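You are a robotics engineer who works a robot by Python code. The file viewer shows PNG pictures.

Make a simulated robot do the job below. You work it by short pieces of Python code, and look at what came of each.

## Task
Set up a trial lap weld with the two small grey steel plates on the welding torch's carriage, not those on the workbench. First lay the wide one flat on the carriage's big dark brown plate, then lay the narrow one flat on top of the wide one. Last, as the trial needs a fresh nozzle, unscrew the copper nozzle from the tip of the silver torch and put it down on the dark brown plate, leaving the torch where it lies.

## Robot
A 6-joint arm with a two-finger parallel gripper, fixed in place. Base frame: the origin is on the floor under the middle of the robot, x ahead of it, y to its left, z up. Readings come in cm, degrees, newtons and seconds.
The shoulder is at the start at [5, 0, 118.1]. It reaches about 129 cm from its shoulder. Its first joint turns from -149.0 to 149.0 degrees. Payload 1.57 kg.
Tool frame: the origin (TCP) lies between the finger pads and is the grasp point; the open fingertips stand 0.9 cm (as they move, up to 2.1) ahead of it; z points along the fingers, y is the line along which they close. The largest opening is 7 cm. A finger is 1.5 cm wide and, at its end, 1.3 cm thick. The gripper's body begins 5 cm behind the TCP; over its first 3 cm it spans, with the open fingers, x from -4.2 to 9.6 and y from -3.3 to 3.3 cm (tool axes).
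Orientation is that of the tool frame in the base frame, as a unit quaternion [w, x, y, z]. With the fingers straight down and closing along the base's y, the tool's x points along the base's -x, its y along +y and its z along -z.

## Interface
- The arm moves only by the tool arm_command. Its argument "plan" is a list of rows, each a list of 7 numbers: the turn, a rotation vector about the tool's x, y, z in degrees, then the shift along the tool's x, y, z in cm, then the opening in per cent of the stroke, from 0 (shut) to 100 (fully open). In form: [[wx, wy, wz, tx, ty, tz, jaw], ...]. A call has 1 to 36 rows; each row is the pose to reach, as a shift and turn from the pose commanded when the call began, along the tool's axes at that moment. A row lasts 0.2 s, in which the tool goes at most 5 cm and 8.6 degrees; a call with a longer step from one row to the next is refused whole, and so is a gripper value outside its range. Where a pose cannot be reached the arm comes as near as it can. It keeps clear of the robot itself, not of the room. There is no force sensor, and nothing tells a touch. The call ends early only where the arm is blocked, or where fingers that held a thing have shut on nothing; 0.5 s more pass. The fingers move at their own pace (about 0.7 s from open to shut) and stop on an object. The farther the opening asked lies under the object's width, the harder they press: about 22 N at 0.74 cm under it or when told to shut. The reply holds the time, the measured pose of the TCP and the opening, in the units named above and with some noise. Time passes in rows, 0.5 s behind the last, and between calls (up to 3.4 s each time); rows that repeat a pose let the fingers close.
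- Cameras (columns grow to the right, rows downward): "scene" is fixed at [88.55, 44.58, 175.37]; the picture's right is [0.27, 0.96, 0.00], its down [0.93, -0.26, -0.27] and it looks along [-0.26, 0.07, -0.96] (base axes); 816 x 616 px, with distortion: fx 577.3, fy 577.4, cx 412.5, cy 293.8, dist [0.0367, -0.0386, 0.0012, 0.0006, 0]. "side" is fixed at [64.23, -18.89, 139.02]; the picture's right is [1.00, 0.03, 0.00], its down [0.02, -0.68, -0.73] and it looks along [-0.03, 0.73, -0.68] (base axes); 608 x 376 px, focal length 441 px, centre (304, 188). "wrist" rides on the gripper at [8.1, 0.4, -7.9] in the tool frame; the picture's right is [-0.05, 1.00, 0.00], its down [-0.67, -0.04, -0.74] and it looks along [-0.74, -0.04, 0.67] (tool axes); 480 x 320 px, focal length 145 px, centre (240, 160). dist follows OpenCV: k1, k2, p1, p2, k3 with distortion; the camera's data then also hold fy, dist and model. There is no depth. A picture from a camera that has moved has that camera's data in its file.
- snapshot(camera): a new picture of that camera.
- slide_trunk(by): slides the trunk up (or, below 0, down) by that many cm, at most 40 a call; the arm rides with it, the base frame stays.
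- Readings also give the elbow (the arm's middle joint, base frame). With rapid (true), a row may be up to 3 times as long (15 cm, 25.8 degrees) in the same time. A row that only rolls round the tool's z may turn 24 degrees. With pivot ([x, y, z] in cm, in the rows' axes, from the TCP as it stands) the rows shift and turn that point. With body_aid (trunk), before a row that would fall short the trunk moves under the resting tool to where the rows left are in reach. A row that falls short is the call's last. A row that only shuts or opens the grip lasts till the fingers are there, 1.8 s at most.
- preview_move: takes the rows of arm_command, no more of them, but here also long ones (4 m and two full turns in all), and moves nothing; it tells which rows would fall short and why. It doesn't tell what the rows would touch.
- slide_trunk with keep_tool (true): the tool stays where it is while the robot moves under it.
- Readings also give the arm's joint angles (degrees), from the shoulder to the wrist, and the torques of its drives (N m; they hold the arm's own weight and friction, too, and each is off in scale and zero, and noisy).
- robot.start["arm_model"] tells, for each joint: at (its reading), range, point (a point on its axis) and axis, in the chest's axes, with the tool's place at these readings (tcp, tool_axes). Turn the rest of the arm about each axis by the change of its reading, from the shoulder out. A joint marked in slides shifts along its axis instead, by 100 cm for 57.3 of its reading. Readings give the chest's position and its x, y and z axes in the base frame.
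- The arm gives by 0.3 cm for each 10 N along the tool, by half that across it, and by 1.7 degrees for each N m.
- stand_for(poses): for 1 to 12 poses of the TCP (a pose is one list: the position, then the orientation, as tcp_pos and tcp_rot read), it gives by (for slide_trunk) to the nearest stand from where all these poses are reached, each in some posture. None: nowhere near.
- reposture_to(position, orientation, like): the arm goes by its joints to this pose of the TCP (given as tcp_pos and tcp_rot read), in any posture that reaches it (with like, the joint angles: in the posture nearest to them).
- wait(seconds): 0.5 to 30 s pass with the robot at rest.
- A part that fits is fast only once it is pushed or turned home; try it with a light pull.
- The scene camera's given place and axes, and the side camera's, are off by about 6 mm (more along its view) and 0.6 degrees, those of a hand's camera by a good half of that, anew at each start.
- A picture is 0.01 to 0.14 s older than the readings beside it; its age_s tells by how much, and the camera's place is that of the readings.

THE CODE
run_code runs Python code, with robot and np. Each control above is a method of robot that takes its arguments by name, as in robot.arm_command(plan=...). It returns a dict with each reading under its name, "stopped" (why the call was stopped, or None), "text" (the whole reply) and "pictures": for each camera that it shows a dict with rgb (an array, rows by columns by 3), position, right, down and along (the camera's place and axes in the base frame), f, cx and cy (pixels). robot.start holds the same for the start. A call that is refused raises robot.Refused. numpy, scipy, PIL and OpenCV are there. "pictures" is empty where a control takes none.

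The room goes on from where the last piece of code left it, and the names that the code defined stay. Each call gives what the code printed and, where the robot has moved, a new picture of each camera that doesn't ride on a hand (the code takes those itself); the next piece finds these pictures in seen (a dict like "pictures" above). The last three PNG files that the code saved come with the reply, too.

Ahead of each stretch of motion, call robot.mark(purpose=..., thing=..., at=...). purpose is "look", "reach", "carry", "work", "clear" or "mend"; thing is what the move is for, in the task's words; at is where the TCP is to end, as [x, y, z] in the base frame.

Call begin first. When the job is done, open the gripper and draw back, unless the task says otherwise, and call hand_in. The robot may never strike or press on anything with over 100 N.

Request:
begin()

```text
The code runs in /workdir/runs/start0.
t: 0.0
tcp_pos: [30.58, 67.77, 99.46]
tcp_rot: [0.0, 0.0, 1.0, 0.0]
gripper_width: 6.96
joint angles: [-69.3, 0.0, 6.9, 7.2, 0.0, -90.0, 69.3]
joint torques: [0.02, -0.04, -0.05, 0.19, 0.02, -0.02, -0.01]
elbow: [27.03, 58.42, 118.14]
trunk travel left (down, up): [-67.6, 29.4]
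chest position: [-0.0, -0.04, 118.12]
chest axes: [[1.0, 0.0, 0.0002], [0.0, 1.0, -0.0001], [-0.0002, 0.0001, 1.0]]
at 0 s; pictures: scene, side
```

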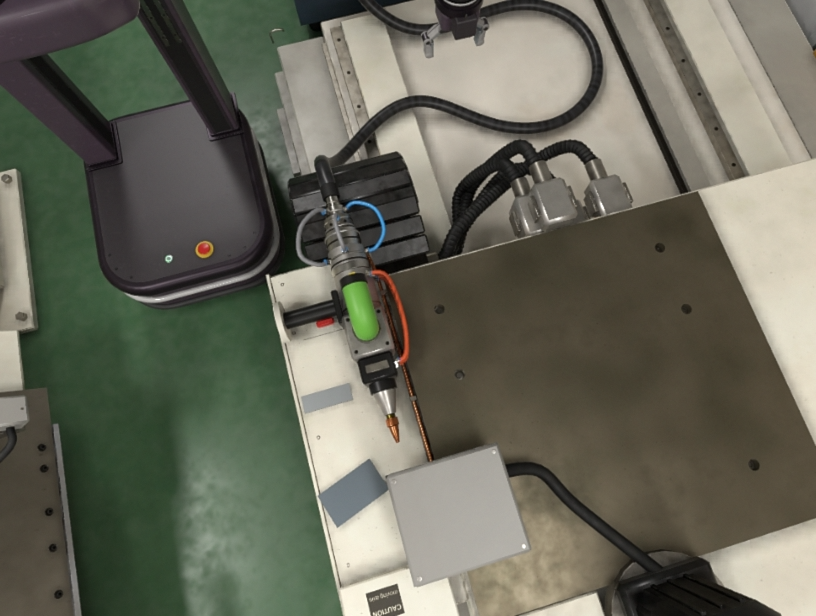

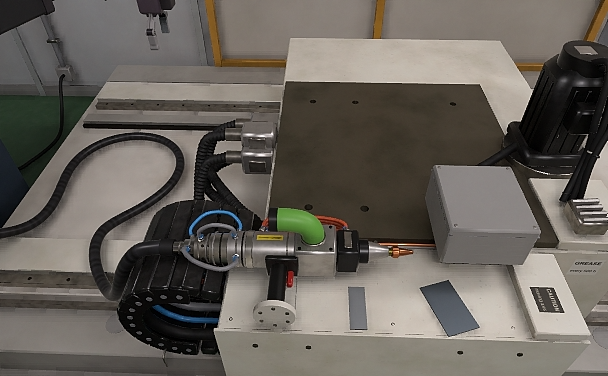

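```python
import json, cv2
from PIL import Image
print({k:v for k,v in robot.start.items() if k!='pictures'})
P=robot.start['pictures']
for k,v in P.items():
    print(k,{a:b for a,b in v.items() if a!='rgb'})
def crop(pic,box,s,name):
    im=Image.fromarray(pic['rgb']).crop(box)
    im=im.resize((int(im.width*s),int(im.height*s)),Image.BICUBIC); im.save(name)
crop(P['scene'],(270,340,470,560),5,'a.png')
crop(P['side'],(300,210,520,350),6,'b.png')
w=robot.snapshot(camera='wrist'); print(w.keys())
crop(w['pictures']['wrist'],(0,0,480,320),2,'c.png')
print({a:b for a,b in w['pictures']['wrist'].items() if a!='rgb'})
```

```text
{'stopped': None, 'text': 't: 0.0\ntcp_pos: [30.58, 67.77, 99.46]\ntcp_rot: [0.0, 0.0, 1.0, 0.0]\ngripper_width: 6.96\njoint angles: [-69.3, 0.0, 6.9, 7.2, 0.0, -90.0, 69.3]\njoint torques: [0.02, -0.04, -0.05, 0.19, 0.02, -0.02, -0.01]\nelbow: [27.03, 58.42, 118.14]\ntrunk travel left (down, up): [-67.6, 29.4]\nchest position: [-0.0, -0.04, 118.12]\nchest axes: [[1.0, 0.0, 0.0002], [0.0, 1.0, -0.0001], [-0.0002, 0.0001, 1.0]]', 't': 0.0, 'tcp_pos': [30.58, 67.77, 99.46], 'tcp_rot': [0.0, 0.0, 1.0, 0.0], 'gripper_width': 6.96, 'joint angles': [-69.3, 0.0, 6.9, 7.2, 0.0, -90.0, 69.3], 'joint torques': [0.02, -0.04, -0.05, 0.19, 0.02, -0.02, -0.01], 'elbow': [27.03, 58.42, 118.14], 'trunk travel left (down, up)': [-67.6, 29.4], 'chest position': [-0.0, -0.04, 118.12], 'chest axes': [[1.0, 0.0, 0.0002], [0.0, 1.0, -0.0001], [-0.0002, 0.0001, 1.0]], 'arm_model': {'at': [-69.29, 0.01, 6.9, 7.19, 0.0, -90.0, 69.29], 'range': [[-147.0, 147.0], [0.0, 0.0], [0.0, 18.0], [0.0, 18.0], [-164.0, 164.0], [-115.0, 115.0], [-172.0, 172.0]], 'point': [[5.02, -0.01, -10.99], [5.02, -0.01, 0.01], [22.01, 44.93, 0.02], [27.16, 58.55, 0.02], [27.16, 58.55, 0.02], [30.69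, 67.9, 0.02], [30.69, 67.9, -6.48]], 'axis': [[-0.0002, 0.0001, -1.0], [0.0, 0.0, 0.0], [0.3536, 0.9354, 0.0], [0.3536, 0.9354, 0.0], [0.3536, 0.9354, 0.0], [0.9354, -0.3536, -0.0001], [-0.0001, 0.0, -1.0]], 'slides': [False, False, True, True, False, False, False], 'tcp': [30.69, 67.9, -18.59], 'tool_axes': [[-1.0, -0.0001, 0.0001], [-0.0001, 1.0, 0.0], [-0.0001, 0.0, -1.0]]}}
scene {'position': array([ 88.55,  44.58, 175.37]), 'right': array([0.2685, 0.9633, 0.    ]), 'down': array([ 0.9264, -0.2583, -0.2739]), 'along': array([-0.2639,  0.0736, -0.9617]), 'f': 577.3, 'cx': 412.5, 'cy': 293.8, 'fy': 577.4, 'dist': array([ 0.0367, -0.0386,  0.0012,  0.0006,  0.    ]), 'model': 'radial', 'age_s': 0.119}
wrist {'position': array([ 22.56,  68.22, 107.51]), 'right': array([ 5.370e-02,  9.986e-01, -7.000e-04]), 'down': array([ 0.666 , -0.0353,  0.7451]), 'along': array([ 0.7441, -0.0405, -0.6669]), 'f': 145.0, 'cx': 240.0, 'cy': 160.0, 'age_s': 0.101}
side {'position': array([ 64.23, -18.89, 139.02]), 'right': array([0.9994, 0.0347, 0.    ]), 'down': array([ 0.0237, -0.6836, -0.7294]), 'along': array([-0.0253,  0.729 , -0.6841]), 'f': 440.9, 'cx': 304.0, 'cy': 188.0, 'age_s': 0.094}
dict_keys(['stopped', 'text', 'taken', 'pictures'])
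{'position': array([ 22.56,  68.22, 107.51]), 'right': array([ 5.370e-02,  9.986e-01, -7.000e-04]), 'down': array([ 0.666 , -0.0353,  0.7451]), 'along': array([ 0.7441, -0.0405, -0.6669]), 'f': 145.0, 'cx': 240.0, 'cy': 160.0, 'age_s': 0.101}
at 0 s; pictures: a.png, b.png, c.png
```

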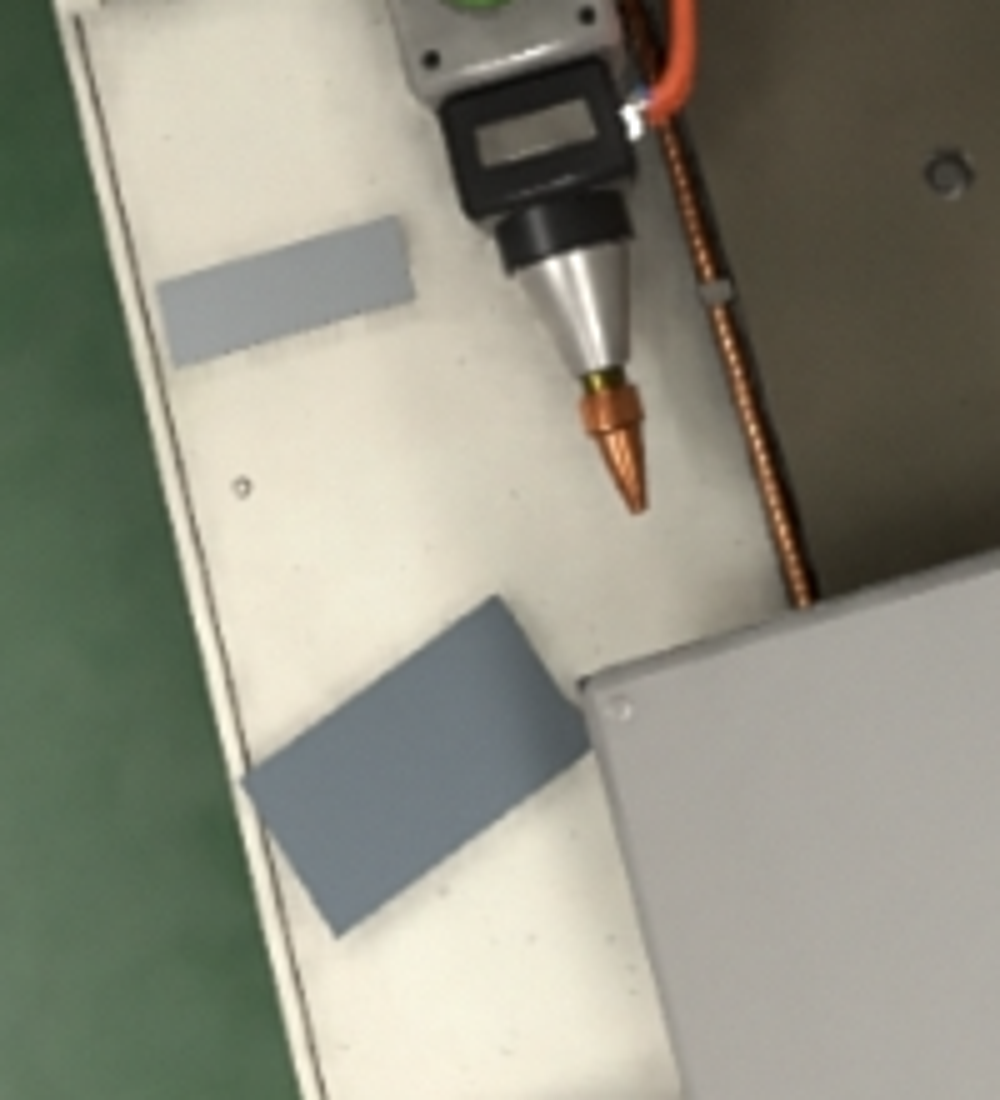

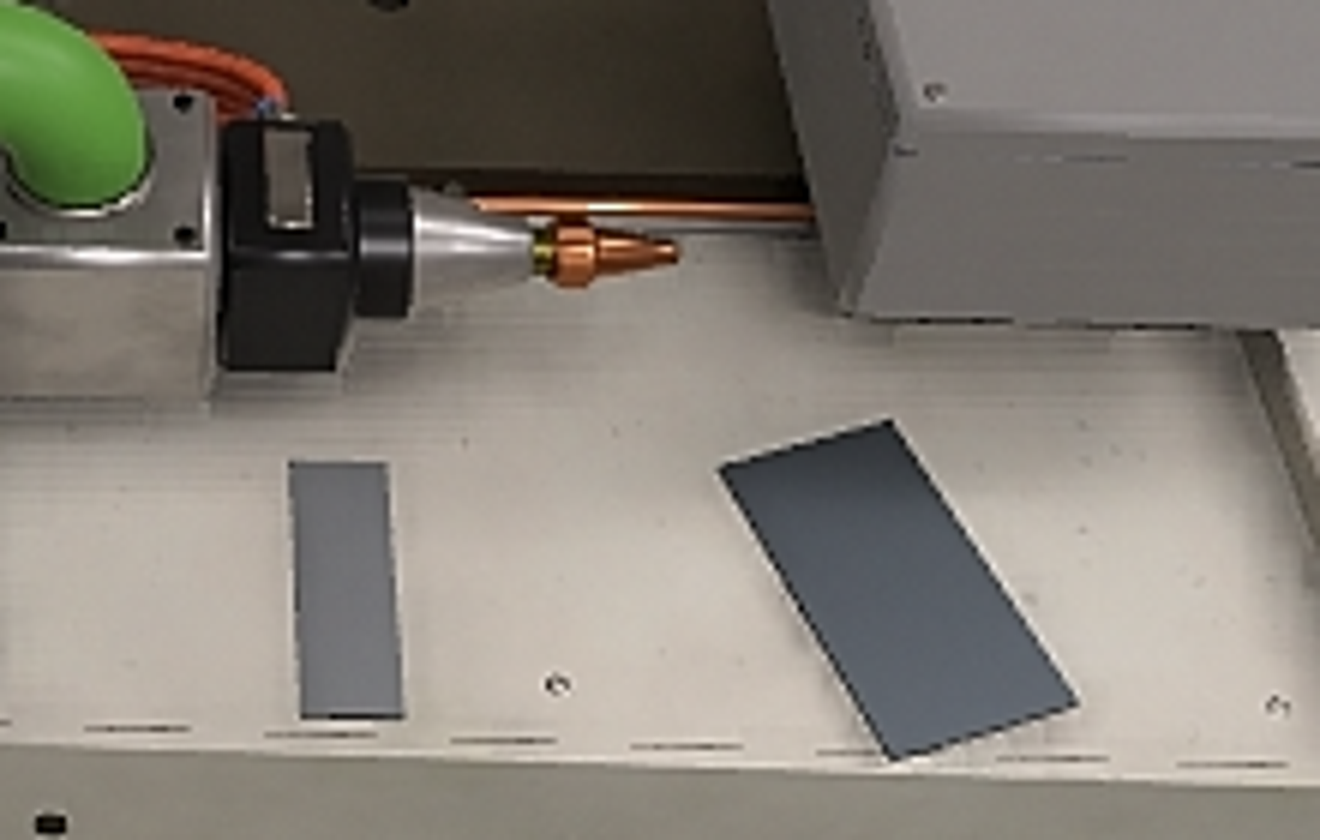

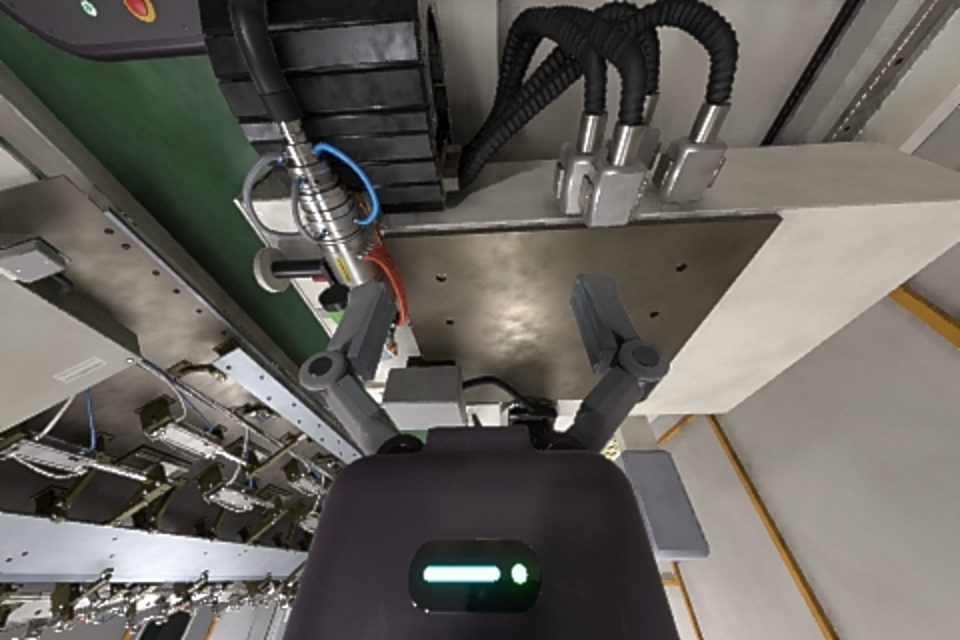

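```python
from scipy.spatial.transform import Rotation as Rot, Slerp
np.set_printoptions(precision=2,suppress=True,linewidth=150)
def ray(pic,uv):
    u,v=uv
    fx=pic['f']; fy=pic.get('fy',fx)
    if 'dist' in pic:
        K=np.array([[fx,0,pic['cx']],[0,fy,pic['cy']],[0,0,1]])
        x,y=cv2.undistortPoints(np.array([[[u,v]]],float),K,np.array(pic['dist'],float))[0,0]
    else: x=(u-pic['cx'])/fx; y=(v-pic['cy'])/fy
    d=x*np.array(pic['right'])+y*np.array(pic['down'])+np.array(pic['along'])
    return np.array(pic['position'],float),d/np.linalg.norm(d)
def proj(pic,p):
    q=np.array(p,float)-pic['position']
    c=np.array([q@pic['right'],q@pic['down'],q@pic['along']])
    fx=pic['f']; fy=pic.get('fy',fx)
    K=np.array([[fx,0,pic['cx']],[0,fy,pic['cy']],[0,0,1]])
    return cv2.projectPoints(c.reshape(1,1,3),np.zeros(3),np.zeros(3),K,np.array(pic.get('dist',np.zeros(5)),float))[0].ravel()
def tri(obs):
    A=np.zeros((3,3));b=np.zeros(3);rs=[]
    for pic,uv in obs:
        o,d=ray(pic,uv);M=np.eye(3)-np.outer(d,d);A+=M;b+=M@o;rs.append((o,M))
    p=np.linalg.solve(A,b)
    return p,np.array([np.linalg.norm(M@(p-o)) for o,M in rs])
def onz(pic,uv,z):
    o,d=ray(pic,uv);return o+d*(z-o[2])/d[2]
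S0=P['scene'];D0=P['side'];W0=P['wrist']
sa=lambda x,y:(270+x/5-.5,340+y/5-.5)
sb=lambda x,y:(300+x/6-.5,210+y/6-.5)
pts={'n1':(sa(398,213),sb(289,461)),'n2':(sa(415,298),sb(387,462)),'n3':(sa(175,368),sb(405,718)),'n4':(sa(156,285),sb(301,718)),
'w1':(sa(497,593),sb(718,468)),'w3':(sa(337,939),sb(1078,705)),'w4':(sa(240,780),sb(893,762)),
'tip':(sa(639,513),sb(680,251)),'nozbase':(sa(607,390),sb(553,252)),'screw':(sa(241,487),sb(557,685)),'boxscrew':(sa(620,707),sb(935,91)),
'ts1':(sa(431,59),sb(184,235)),'ts2':(sa(587,15),sb(183,102))}
for k,(a,b) in pts.items():
    print(k,*tri([(S0,a),(D0,b)]))
for a,b in [((439.5,309),(308,207)),((459.5,375),(364.5,208)),((660,247),(313,101)),((686.5,309),(355,102)),((754.5,465),(452.5,103))]:
    print('hole',*tri([(S0,a),(D0,b)]))
crop(S0,(240,130,640,616),2.5,'a.png')
crop(D0,(180,130,608,376),3.5,'b.png')
```

```text
n1 [71.32 36.16 58.88] [0.42 0.42]
n2 [74.79 36.03 59.18] [0.4 0.4]
n3 [74.81 26.23 58.89] [0.37 0.37]
n4 [71.4  26.19 58.73] [0.36 0.36]
w1 [86.55 36.33 58.98] [0.45 0.45]
w3 [96.96 27.45 58.99] [0.5 0.5]
w4 [90.5  25.23 58.92] [0.46 0.46]
tip [85.32 42.48 63.52] [0.46 0.46]
nozbase [80.71 42.47 63.31] [0.53 0.53]
screw [79.96 27.69 58.77] [0.4 0.4]
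boxscrew [91.47 40.44 74.6 ] [0.45 0.45]
ts1 [67.29 39.38 67.45] [0.37 0.37]
ts2 [67.28 45.48 67.52] [0.39 0.39]
hole [62.17 57.68 60.94] [0.42 0.42]
hole [76.13 57.67 61.06] [0.4 0.4]
hole [ 62.16 105.39  61.71] [0.75 0.75]
hole [ 75.88 105.57  61.45] [0.69 0.69]
hole [107.26 105.74  61.58] [0.75 0.75]
at 0 s; pictures: a.png, b.png
```

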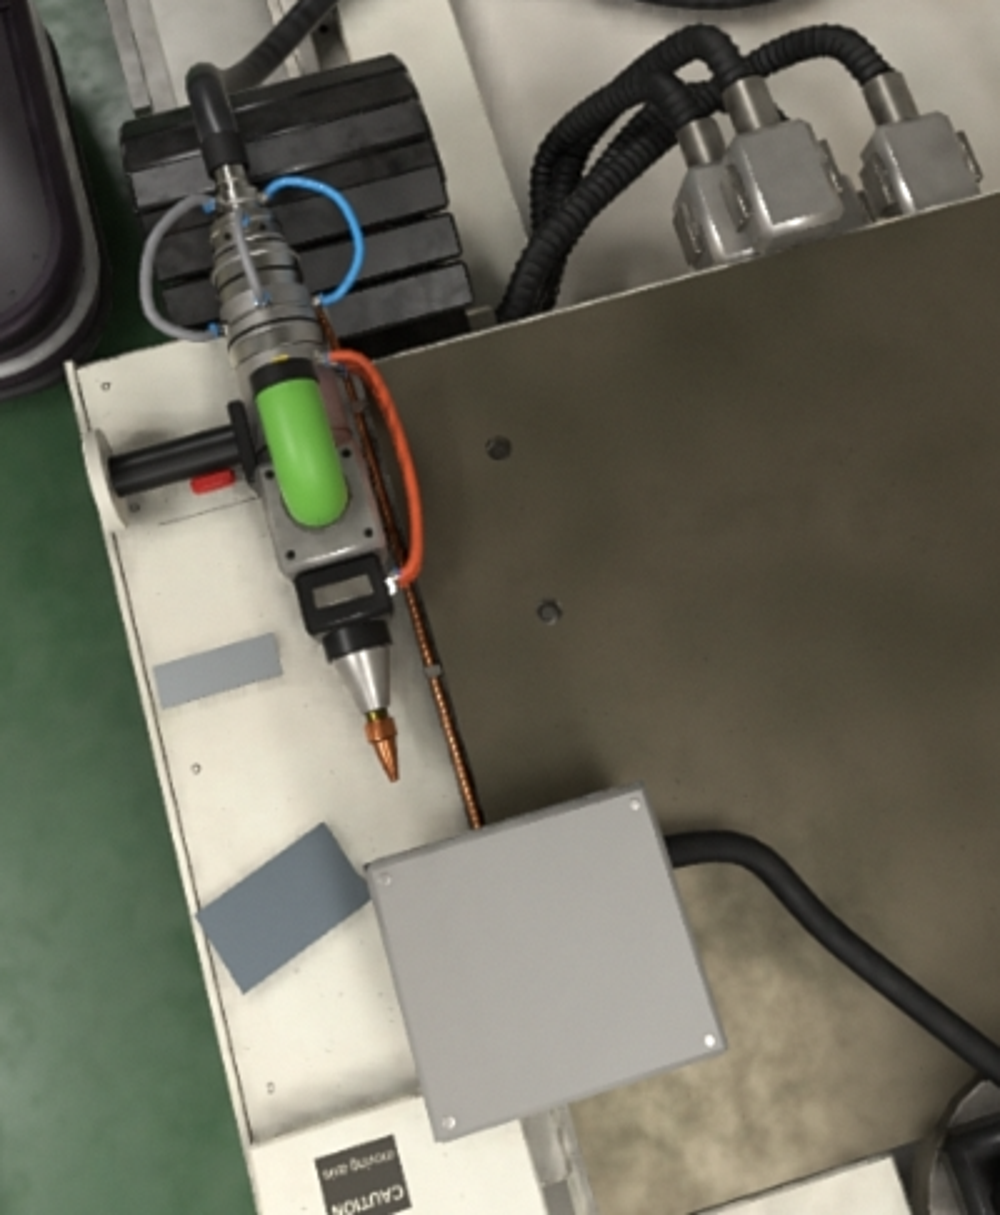

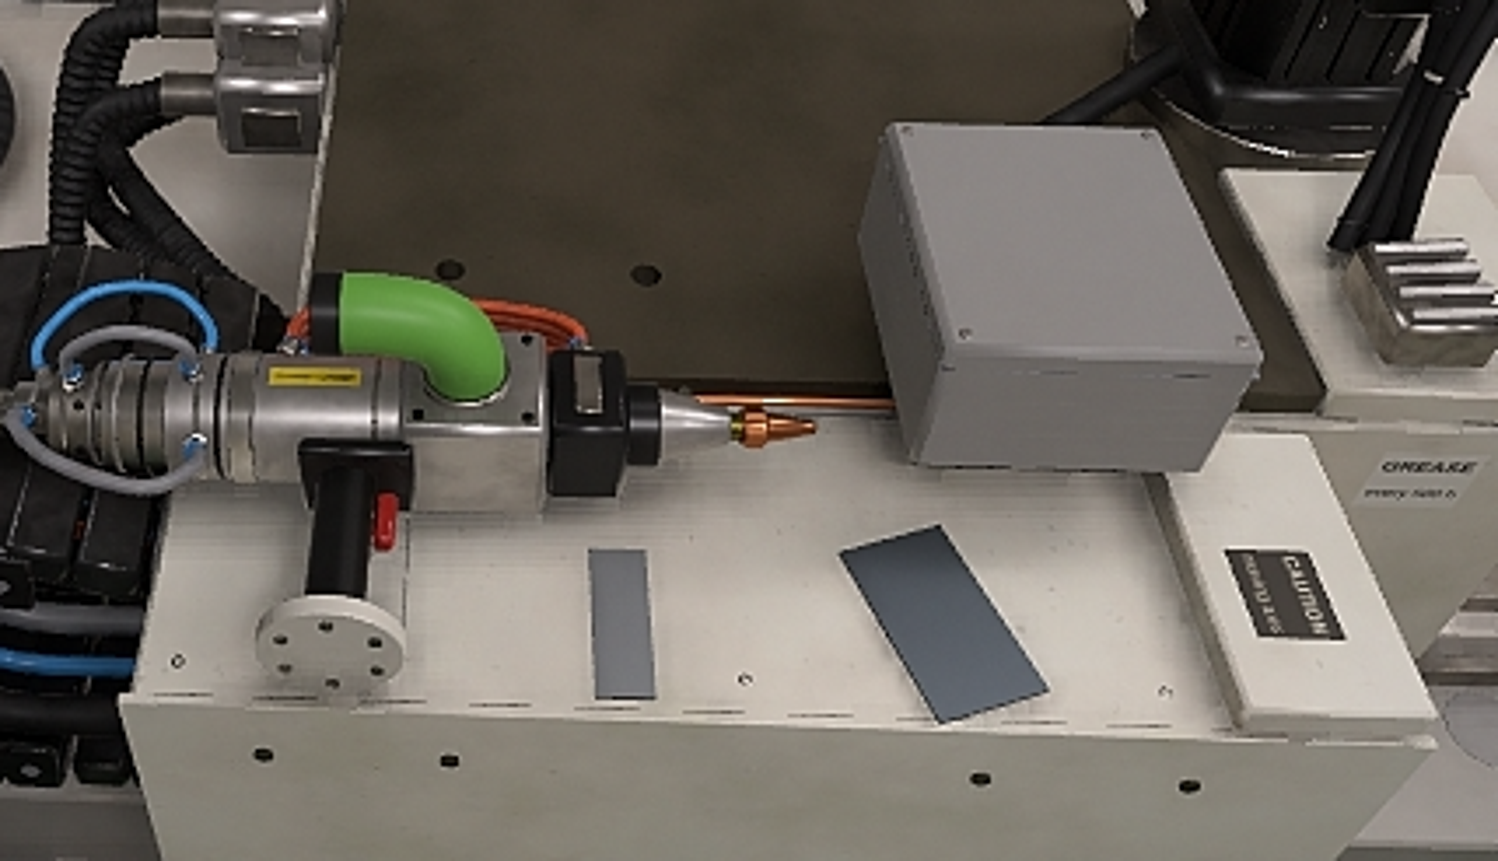

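```python
def avg(cam,n=12):
    ps=[robot.snapshot(camera=cam)['pictures'][cam] for i in range(n)]
    p=dict(ps[-1]); p['f32']=np.mean([q['rgb'].astype(float) for q in ps],0); p['rgb']=p['f32'].round().astype(np.uint8)
    for k in ['position','right','down','along']: p[k]=np.mean([q[k] for q in ps],0)
    return p
S0=avg('scene');D0=avg('side');W0=avg('wrist')
print(robot.preview_move(plan=[[0,0,0,0,0,5,100],[0,0,0,0,0,15,100],[0,0,0,-55,-35,20,100],[0,0,0,-55,-35,40,100]])['text'])
print(robot.stand_for(poses=[[90,30,60,0,0,1,0],[70,75,63,0,0,1,0]]))
crop(S0,(305,445,405,540),11,'a.png')
crop(D0,(405,270,495,350),13,'b.png')
crop(W0,(130,110,350,240),6,'c.png')
```

```text
would fall short: row 1, 2, 3, 4 (row 1: the arm can't take that pose from this posture; short by 4.9 cm and 0.0 degrees; the last pose is in reach with the trunk moved by -40.0 cm; with body_aid the robot looks for a place from which the rows are in reach)
{'stopped': None, 'text': 'by: None', 'by': None, 'pictures': {}}
at 0 s; pictures: scene, side, a.png, b.png, c.png
```

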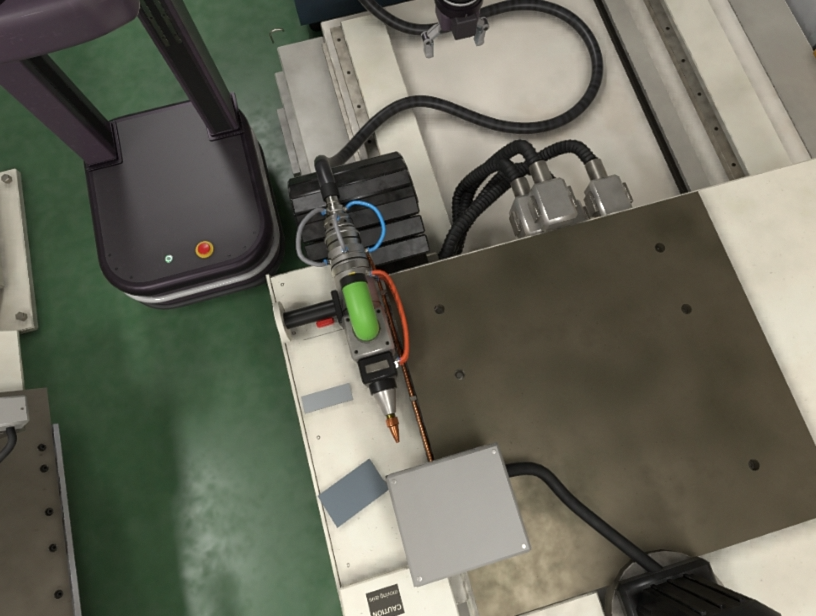

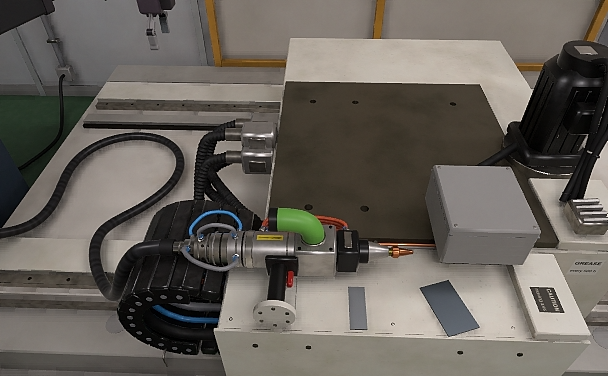

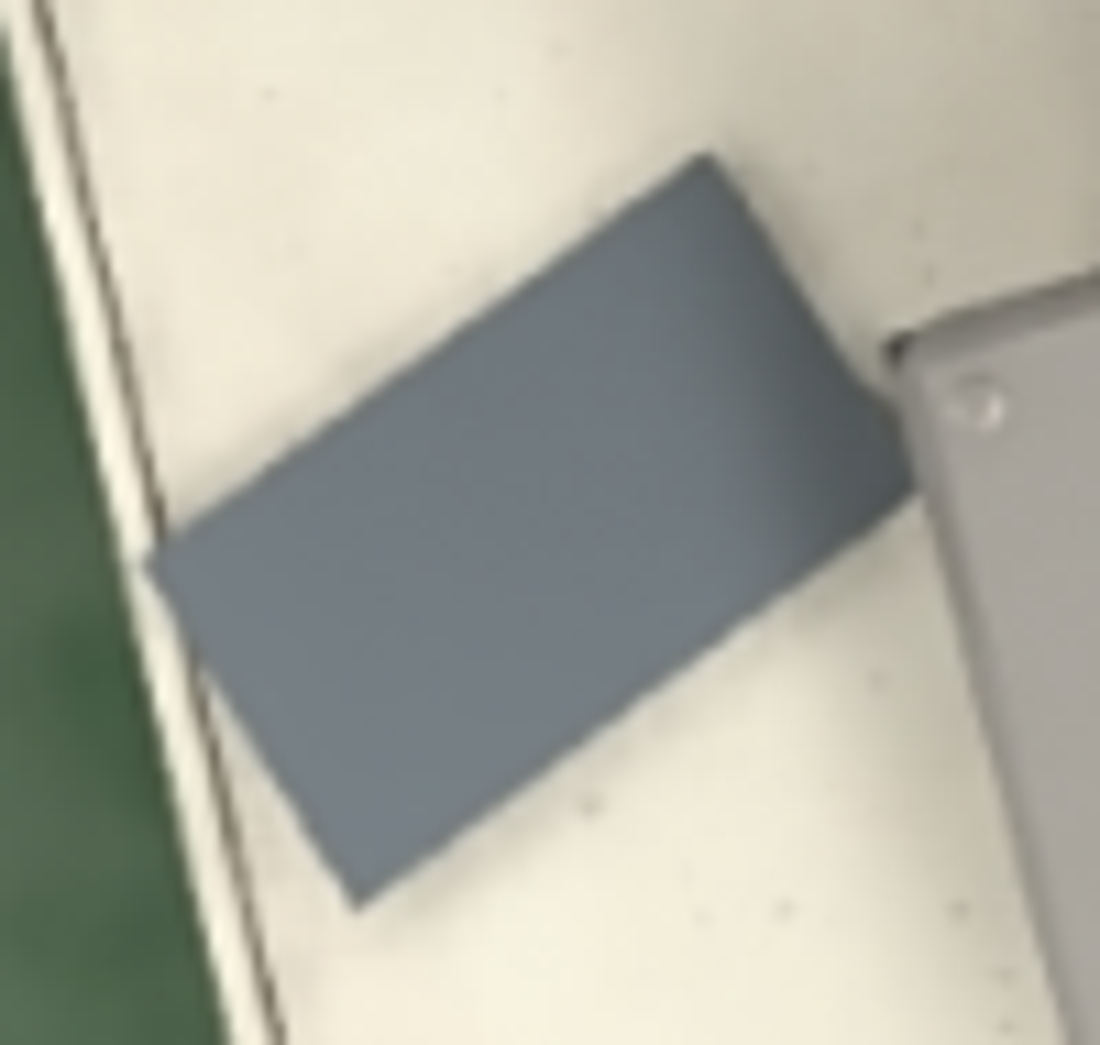

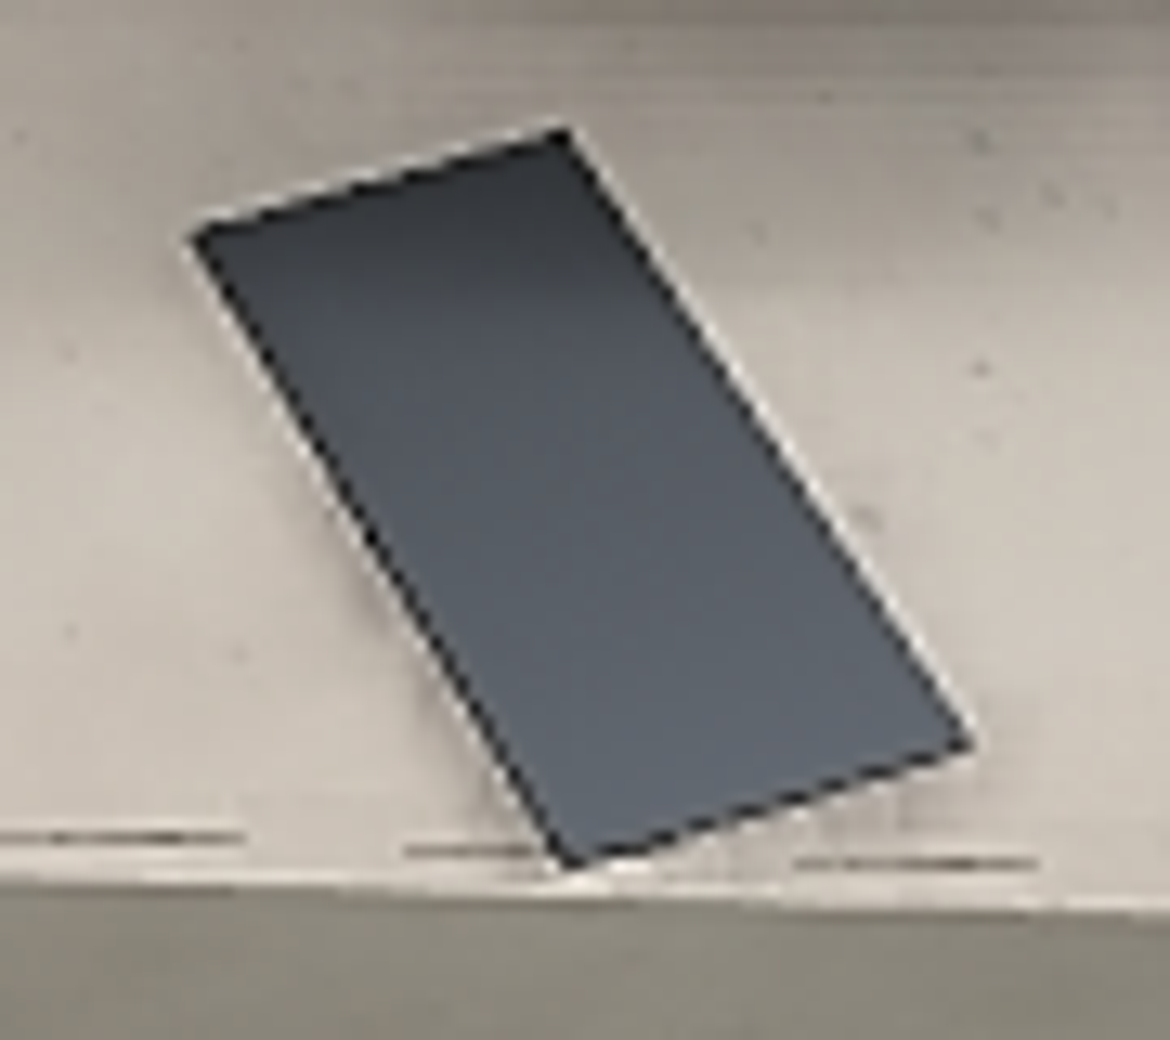

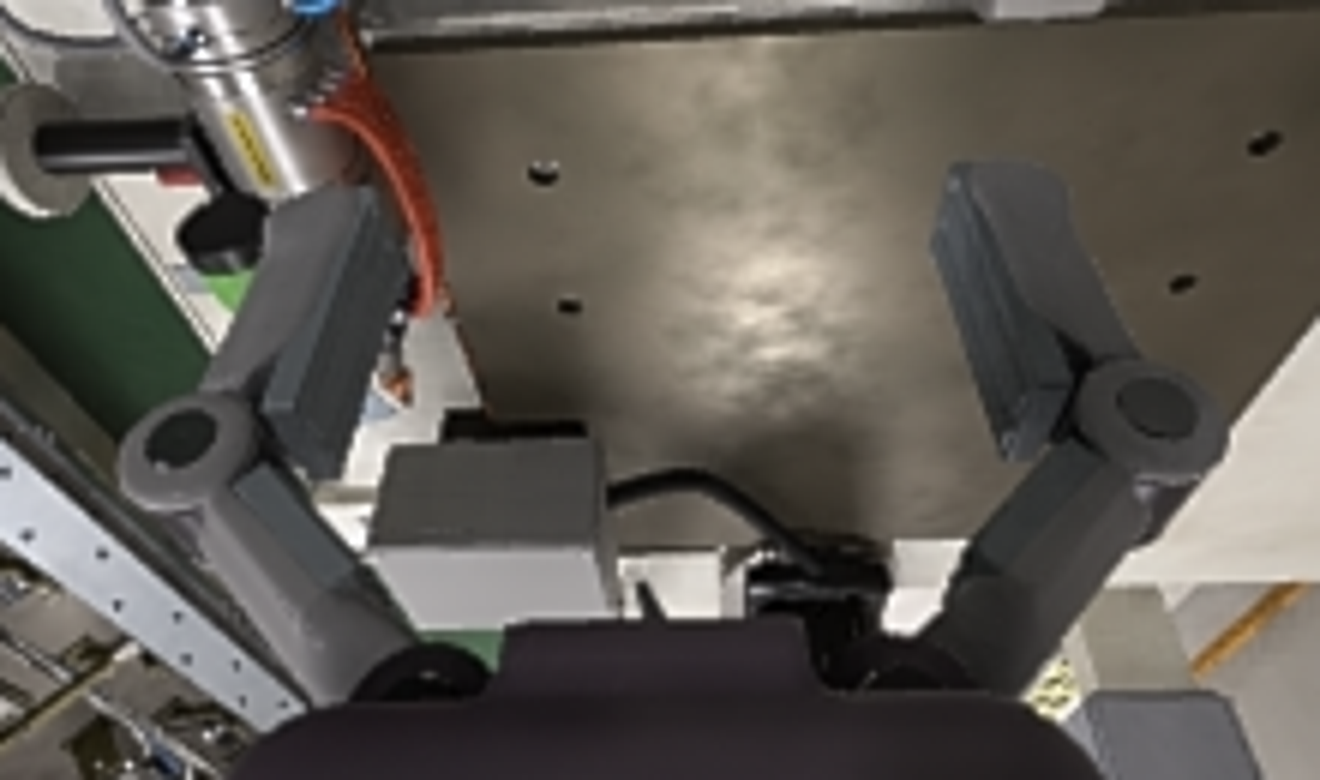

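```python
for pl in ([[0,0,0,0,0,.3,100]],[[0,0,0,0,0,1,100]],[[0,0,0,0,0,2,100]],[[0,0,0,0,0,-1,100]],[[0,0,0,0,0,-3,100]],[[0,0,0,0,0,-6,100]],[[10,0,0,0,0,0,100]],[[20,0,0,0,0,0,100]],[[30,0,0,0,0,0,100]],[[45,0,0,0,0,0,100]],[[60,0,0,0,0,0,100]],[[90,0,0,0,0,0,100]],[[45,0,0,0,0,-5.45,100]]):
    print(pl,robot.preview_move(plan=pl)['text'])
from scipy.ndimage import map_coordinates
def edgefit(pic,a,b,z,w=4,n=30,lo=.12,hi=.88,lin=False):
    g=pic.get('f32',pic['rgb'].astype(float)).mean(2)
    if lin: g=(g/255)**2.2
    a=np.array(a,float);b=np.array(b,float);d=(b-a)/np.linalg.norm(b-a);nn=np.array([-d[1],d[0]])
    s=np.linspace(-w,w,161);out=[]
    for t in np.linspace(lo,hi,n):
        c=a+t*(b-a);q=c+s[:,None]*nn
        v=map_coordinates(g,[q[:,1],q[:,0]],order=1)
        v0=v[:20].mean();v1=v[-20:].mean();f=(v-v0)/(v1-v0)
        i=np.argmax(f>.5);ss=s[i-1]+(s[i]-s[i-1])*(.5-f[i-1])/(f[i]-f[i-1])
        out.append(c+ss*nn)
    return np.array(out)
def quad(pic,cs,z,his=None,**k):
    L=[]
    for i in range(4):
        kk=dict(k)
        if his and i in his: kk.update(his[i])
        e=edgefit(pic,cs[i],cs[(i+1)%4],z,**kk);m=e.mean(0);d=np.linalg.svd(e-m)[2][0];L.append((m,d))
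    C=[]
    for i in range(4):
        (m0,d0),(m1,d1)=L[i-1],L[i];t=np.linalg.solve(np.c_[d0,-d1],m1-m0);C.append(m0+t[0]*d0)
    C=np.array(C);X=np.array([onz(pic,c,z) for c in C])
    return C,X
def desc(X):
    print(X[:,:2].ravel(),'ctr',X.mean(0),'sides',np.array([np.linalg.norm(X[i]-X[(i+1)%4]) for i in range(4)]),'ang',np.degrees(np.arctan2(*(X[0]+X[1]-X[2]-X[3])[[1,0]])).round(2))
wS=[sa(497,593),sa(595,748),sa(337,939),sa(240,780)];wD=[sb(718,468),sb(892,420),sb(1078,705),sb(893,762)]
nS=[pts['n%d'%i][0] for i in (1,2,3,4)];nD=[pts['n%d'%i][1] for i in (1,2,3,4)]
for lin in (True,False):
    cwS,X=quad(S0,wS,58.9,his={0:{'hi':.6},1:{'lo':.15}},lin=lin);desc(X)
    cwD,X=quad(D0,wD,58.9,lin=lin);desc(X)
    cnS,X=quad(S0,nS,58.9,lin=lin,w=3);desc(X)
    cnD,X=quad(D0,nD,58.9,lin=lin,w=3);desc(X)
```

```text
[[0, 0, 0, 0, 0, 0.3, 100]] every row is in reach
[[0, 0, 0, 0, 0, 1, 100]] would fall short: row 1 (row 1: the arm can't take that pose from this posture; short by 1.0 cm and 0.0 degrees; no clear posture reaches the last pose from here; with body_aid the robot looks for a place from which the rows are in reach)
[[0, 0, 0, 0, 0, 2, 100]] would fall short: row 1 (row 1: the arm can't take that pose from this posture; short by 2.0 cm and 0.0 degrees; no clear posture reaches the last pose from here; with body_aid the robot looks for a place from which the rows are in reach)
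[[0, 0, 0, 0, 0, -1, 100]] would fall short: row 1 (row 1: the arm can't take that pose from this posture; short by 1.0 cm and 0.0 degrees; no clear posture reaches the last pose from here; with body_aid the robot looks for a place from which the rows are in reach)
[[0, 0, 0, 0, 0, -3, 100]] would fall short: row 1 (row 1: the arm can't take that pose from this posture; short by 3.1 cm and 0.0 degrees; no clear posture reaches the last pose from here; with body_aid the robot looks for a place from which the rows are in reach)
[[0, 0, 0, 0, 0, -6, 100]] would fall short: row 1 (row 1: the arm can't take that pose from this posture; short by 6.1 cm and 0.0 degrees; no clear posture reaches the last pose from here; with body_aid the robot looks for a place from which the rows are in reach)
[[10, 0, 0, 0, 0, 0, 100]] every row is in reach
[[20, 0, 0, 0, 0, 0, 100]] would fall short: row 1 (row 1: the arm can't take that pose from this posture; short by 0.1 cm and 13.0 degrees; no clear posture reaches the last pose from here; it does with the tool turned by [15.0, 0.0, 0.0] degrees about the base axes; with body_aid the robot looks for a place from which the rows are in reach)
[[30, 0, 0, 0, 0, 0, 100]] would fall short: row 1 (row 1: the arm can't take that pose from this posture; short by 0.1 cm and 23.0 degrees; no clear posture reaches the last pose from here; it does with the tool turned by [30.0, 0.0, 0.0] degrees about the base axes; with body_aid the robot looks for a place from which the rows are in reach)
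[[45, 0, 0, 0, 0, 0, 100]] would fall short: row 1 (row 1: the arm can't take that pose from this posture; short by 0.1 cm and 38.0 degrees; no clear posture reaches the last pose from here; with body_aid the robot looks for a place from which the rows are in reach)
[[60, 0, 0, 0, 0, 0, 100]] would fall short: row 1 (row 1: the arm can't take that pose from this posture; short by 0.2 cm and 52.0 degrees; no clear posture reaches the last pose from here; with body_aid the robot looks for a place from which the rows are in reach)
[[90, 0, 0, 0, 0, 0, 100]] would fall short: row 1 (row 1: the arm can't take that pose from this posture; short by 0.2 cm and 82.0 degrees; no clear posture reaches the last pose from here; with body_aid the robot looks for a place from which the rows are in reach)
[[45, 0, 0, 0, 0, -5.45, 100]] would fall short: row 1 (row 1: the arm can't take that pose from this posture; short by 5.5 cm and 45.0 degrees; no clear posture reaches the last pose from here; with body_aid the robot looks for a place from which the rows are in reach)
[86.01 36.64 92.64 38.78 93.43 36.56 93.54 15.17] ctr [91.41 31.79 58.9 ] sides [ 6.97  2.36 21.39 22.75] ang 109.36
[86.89 36.24 93.56 38.51 97.54 27.44 90.92 24.62] ctr [92.23 31.7  58.9 ] sides [ 7.05 11.77  7.2  12.31] ang 109.43
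[70.88 36.66 74.49 36.11 74.57 24.48 70.96 28.49] ctr [72.72 31.43 58.9 ] sides [ 3.65 11.63  5.4   8.17] ang 90.47
[71.68 35.98 75.18 36.04 75.15 12.35 71.69 39.35] ctr [73.43 30.93 58.9 ] sides [ 3.5  23.68 27.22  3.37] ang 89.93
[86.04 36.62 92.63 38.75 96.72 27.25 89.83 25.82] ctr [91.31 32.11 58.9 ] sides [ 6.92 12.21  7.04 11.45] ang 109.47
[86.88 36.25 93.58 38.53 97.59 27.32 90.84 24.79] ctr [92.22 31.72 58.9 ] sides [ 7.08 11.9   7.21 12.12] ang 109.37
[70.89 36.65 74.47 36.11 74.56 24.91 70.98 27.67] ctr [72.72 31.33 58.9 ] sides [ 3.62 11.2   4.53  8.98] ang 90.47
[71.68 35.98 75.19 36.05 75.17 26.22 71.66 25.01] ctr [73.43 30.82 58.9 ] sides [ 3.51  9.84  3.71 10.97] ang 89.91
at 0 s; pictures: scene, side
```

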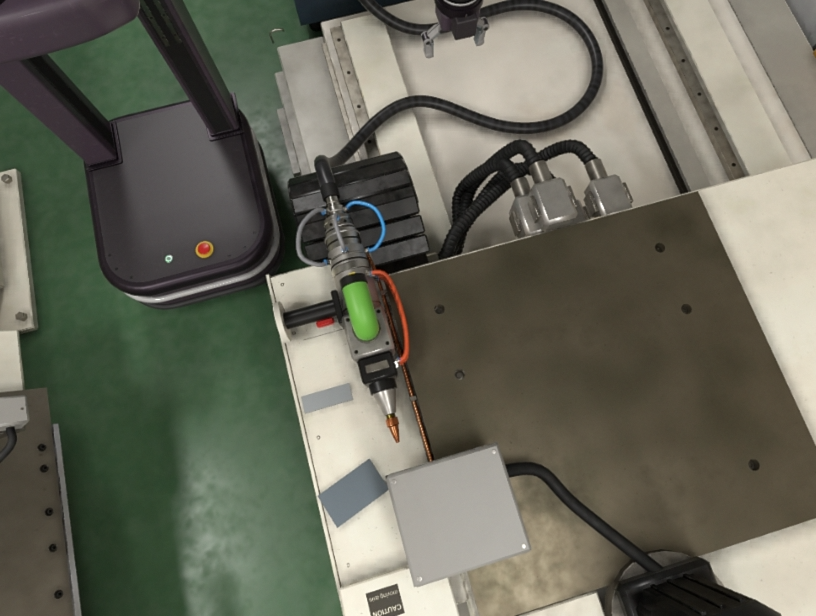

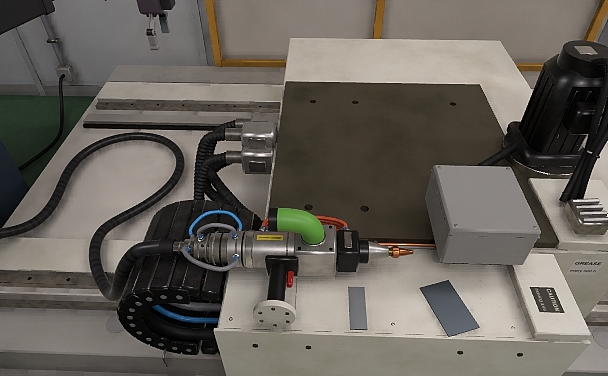

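```python
crop(S0,(405,0,505,70),12,'a.png')
crop(D0,(120,0,200,60),14,'b.png')
crop(W0,(145,125,340,225),8,'c.png')
print(robot.preview_move(plan=[[a,0,0,0,0,-18.6*(1-np.cos(np.radians(a))),100] for a in range(5,95,5)])['text'])
for y in (-3.48,3.48):
  for x in (-.75,.75):
    for z in (0.9,-2.5):
        p=np.array([30.58-x,67.77+y,99.46-z]);print(x,y,z,(proj(S0,p)+.5-[405,0])*12,(proj(D0,p)+.5-[120,0])*14,(proj(W0,p)+.5-[145,125])*8)
```

```text
would fall short: row 6, 7, 8, 9, 10, 11, 12, 13, 14, 15, 16, 17, 18 (row 6: joint 5 at its end (1 is at the shoulder); short by 0.4 cm and 3.0 degrees; no clear posture reaches the last pose from here; with body_aid the robot looks for a place from which the rows are in reach)
-0.75 -3.48 0.9 [375.45 681.13] [506.25 691.31] [447.98 220.83]
-0.75 -3.48 -2.5 [386.13 498.63] [450.62 462.82] [378.72 489.98]
0.75 -3.48 0.9 [343.48 586.56] [403.39 689.67] [409.31 114.28]
0.75 -3.48 -2.5 [352.91 401.29] [345.02 461.24] [322.25 389.77]
-0.75 3.48 0.9 [887.41 557.98] [633.91 484.5 ] [1092.44  196.35]
-0.75 3.48 -2.5 [917.36 371.85] [584.57 263.39] [1165.88  467.52]
0.75 3.48 0.9 [853.47 464.47] [536.52 483.04] [1116.71   84.71]
0.75 3.48 -2.5 [882.01 275.65] [484.75 261.99] [1205.38  361.38]
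at 0 s; pictures: scene, side, a.png, b.png, c.png
```

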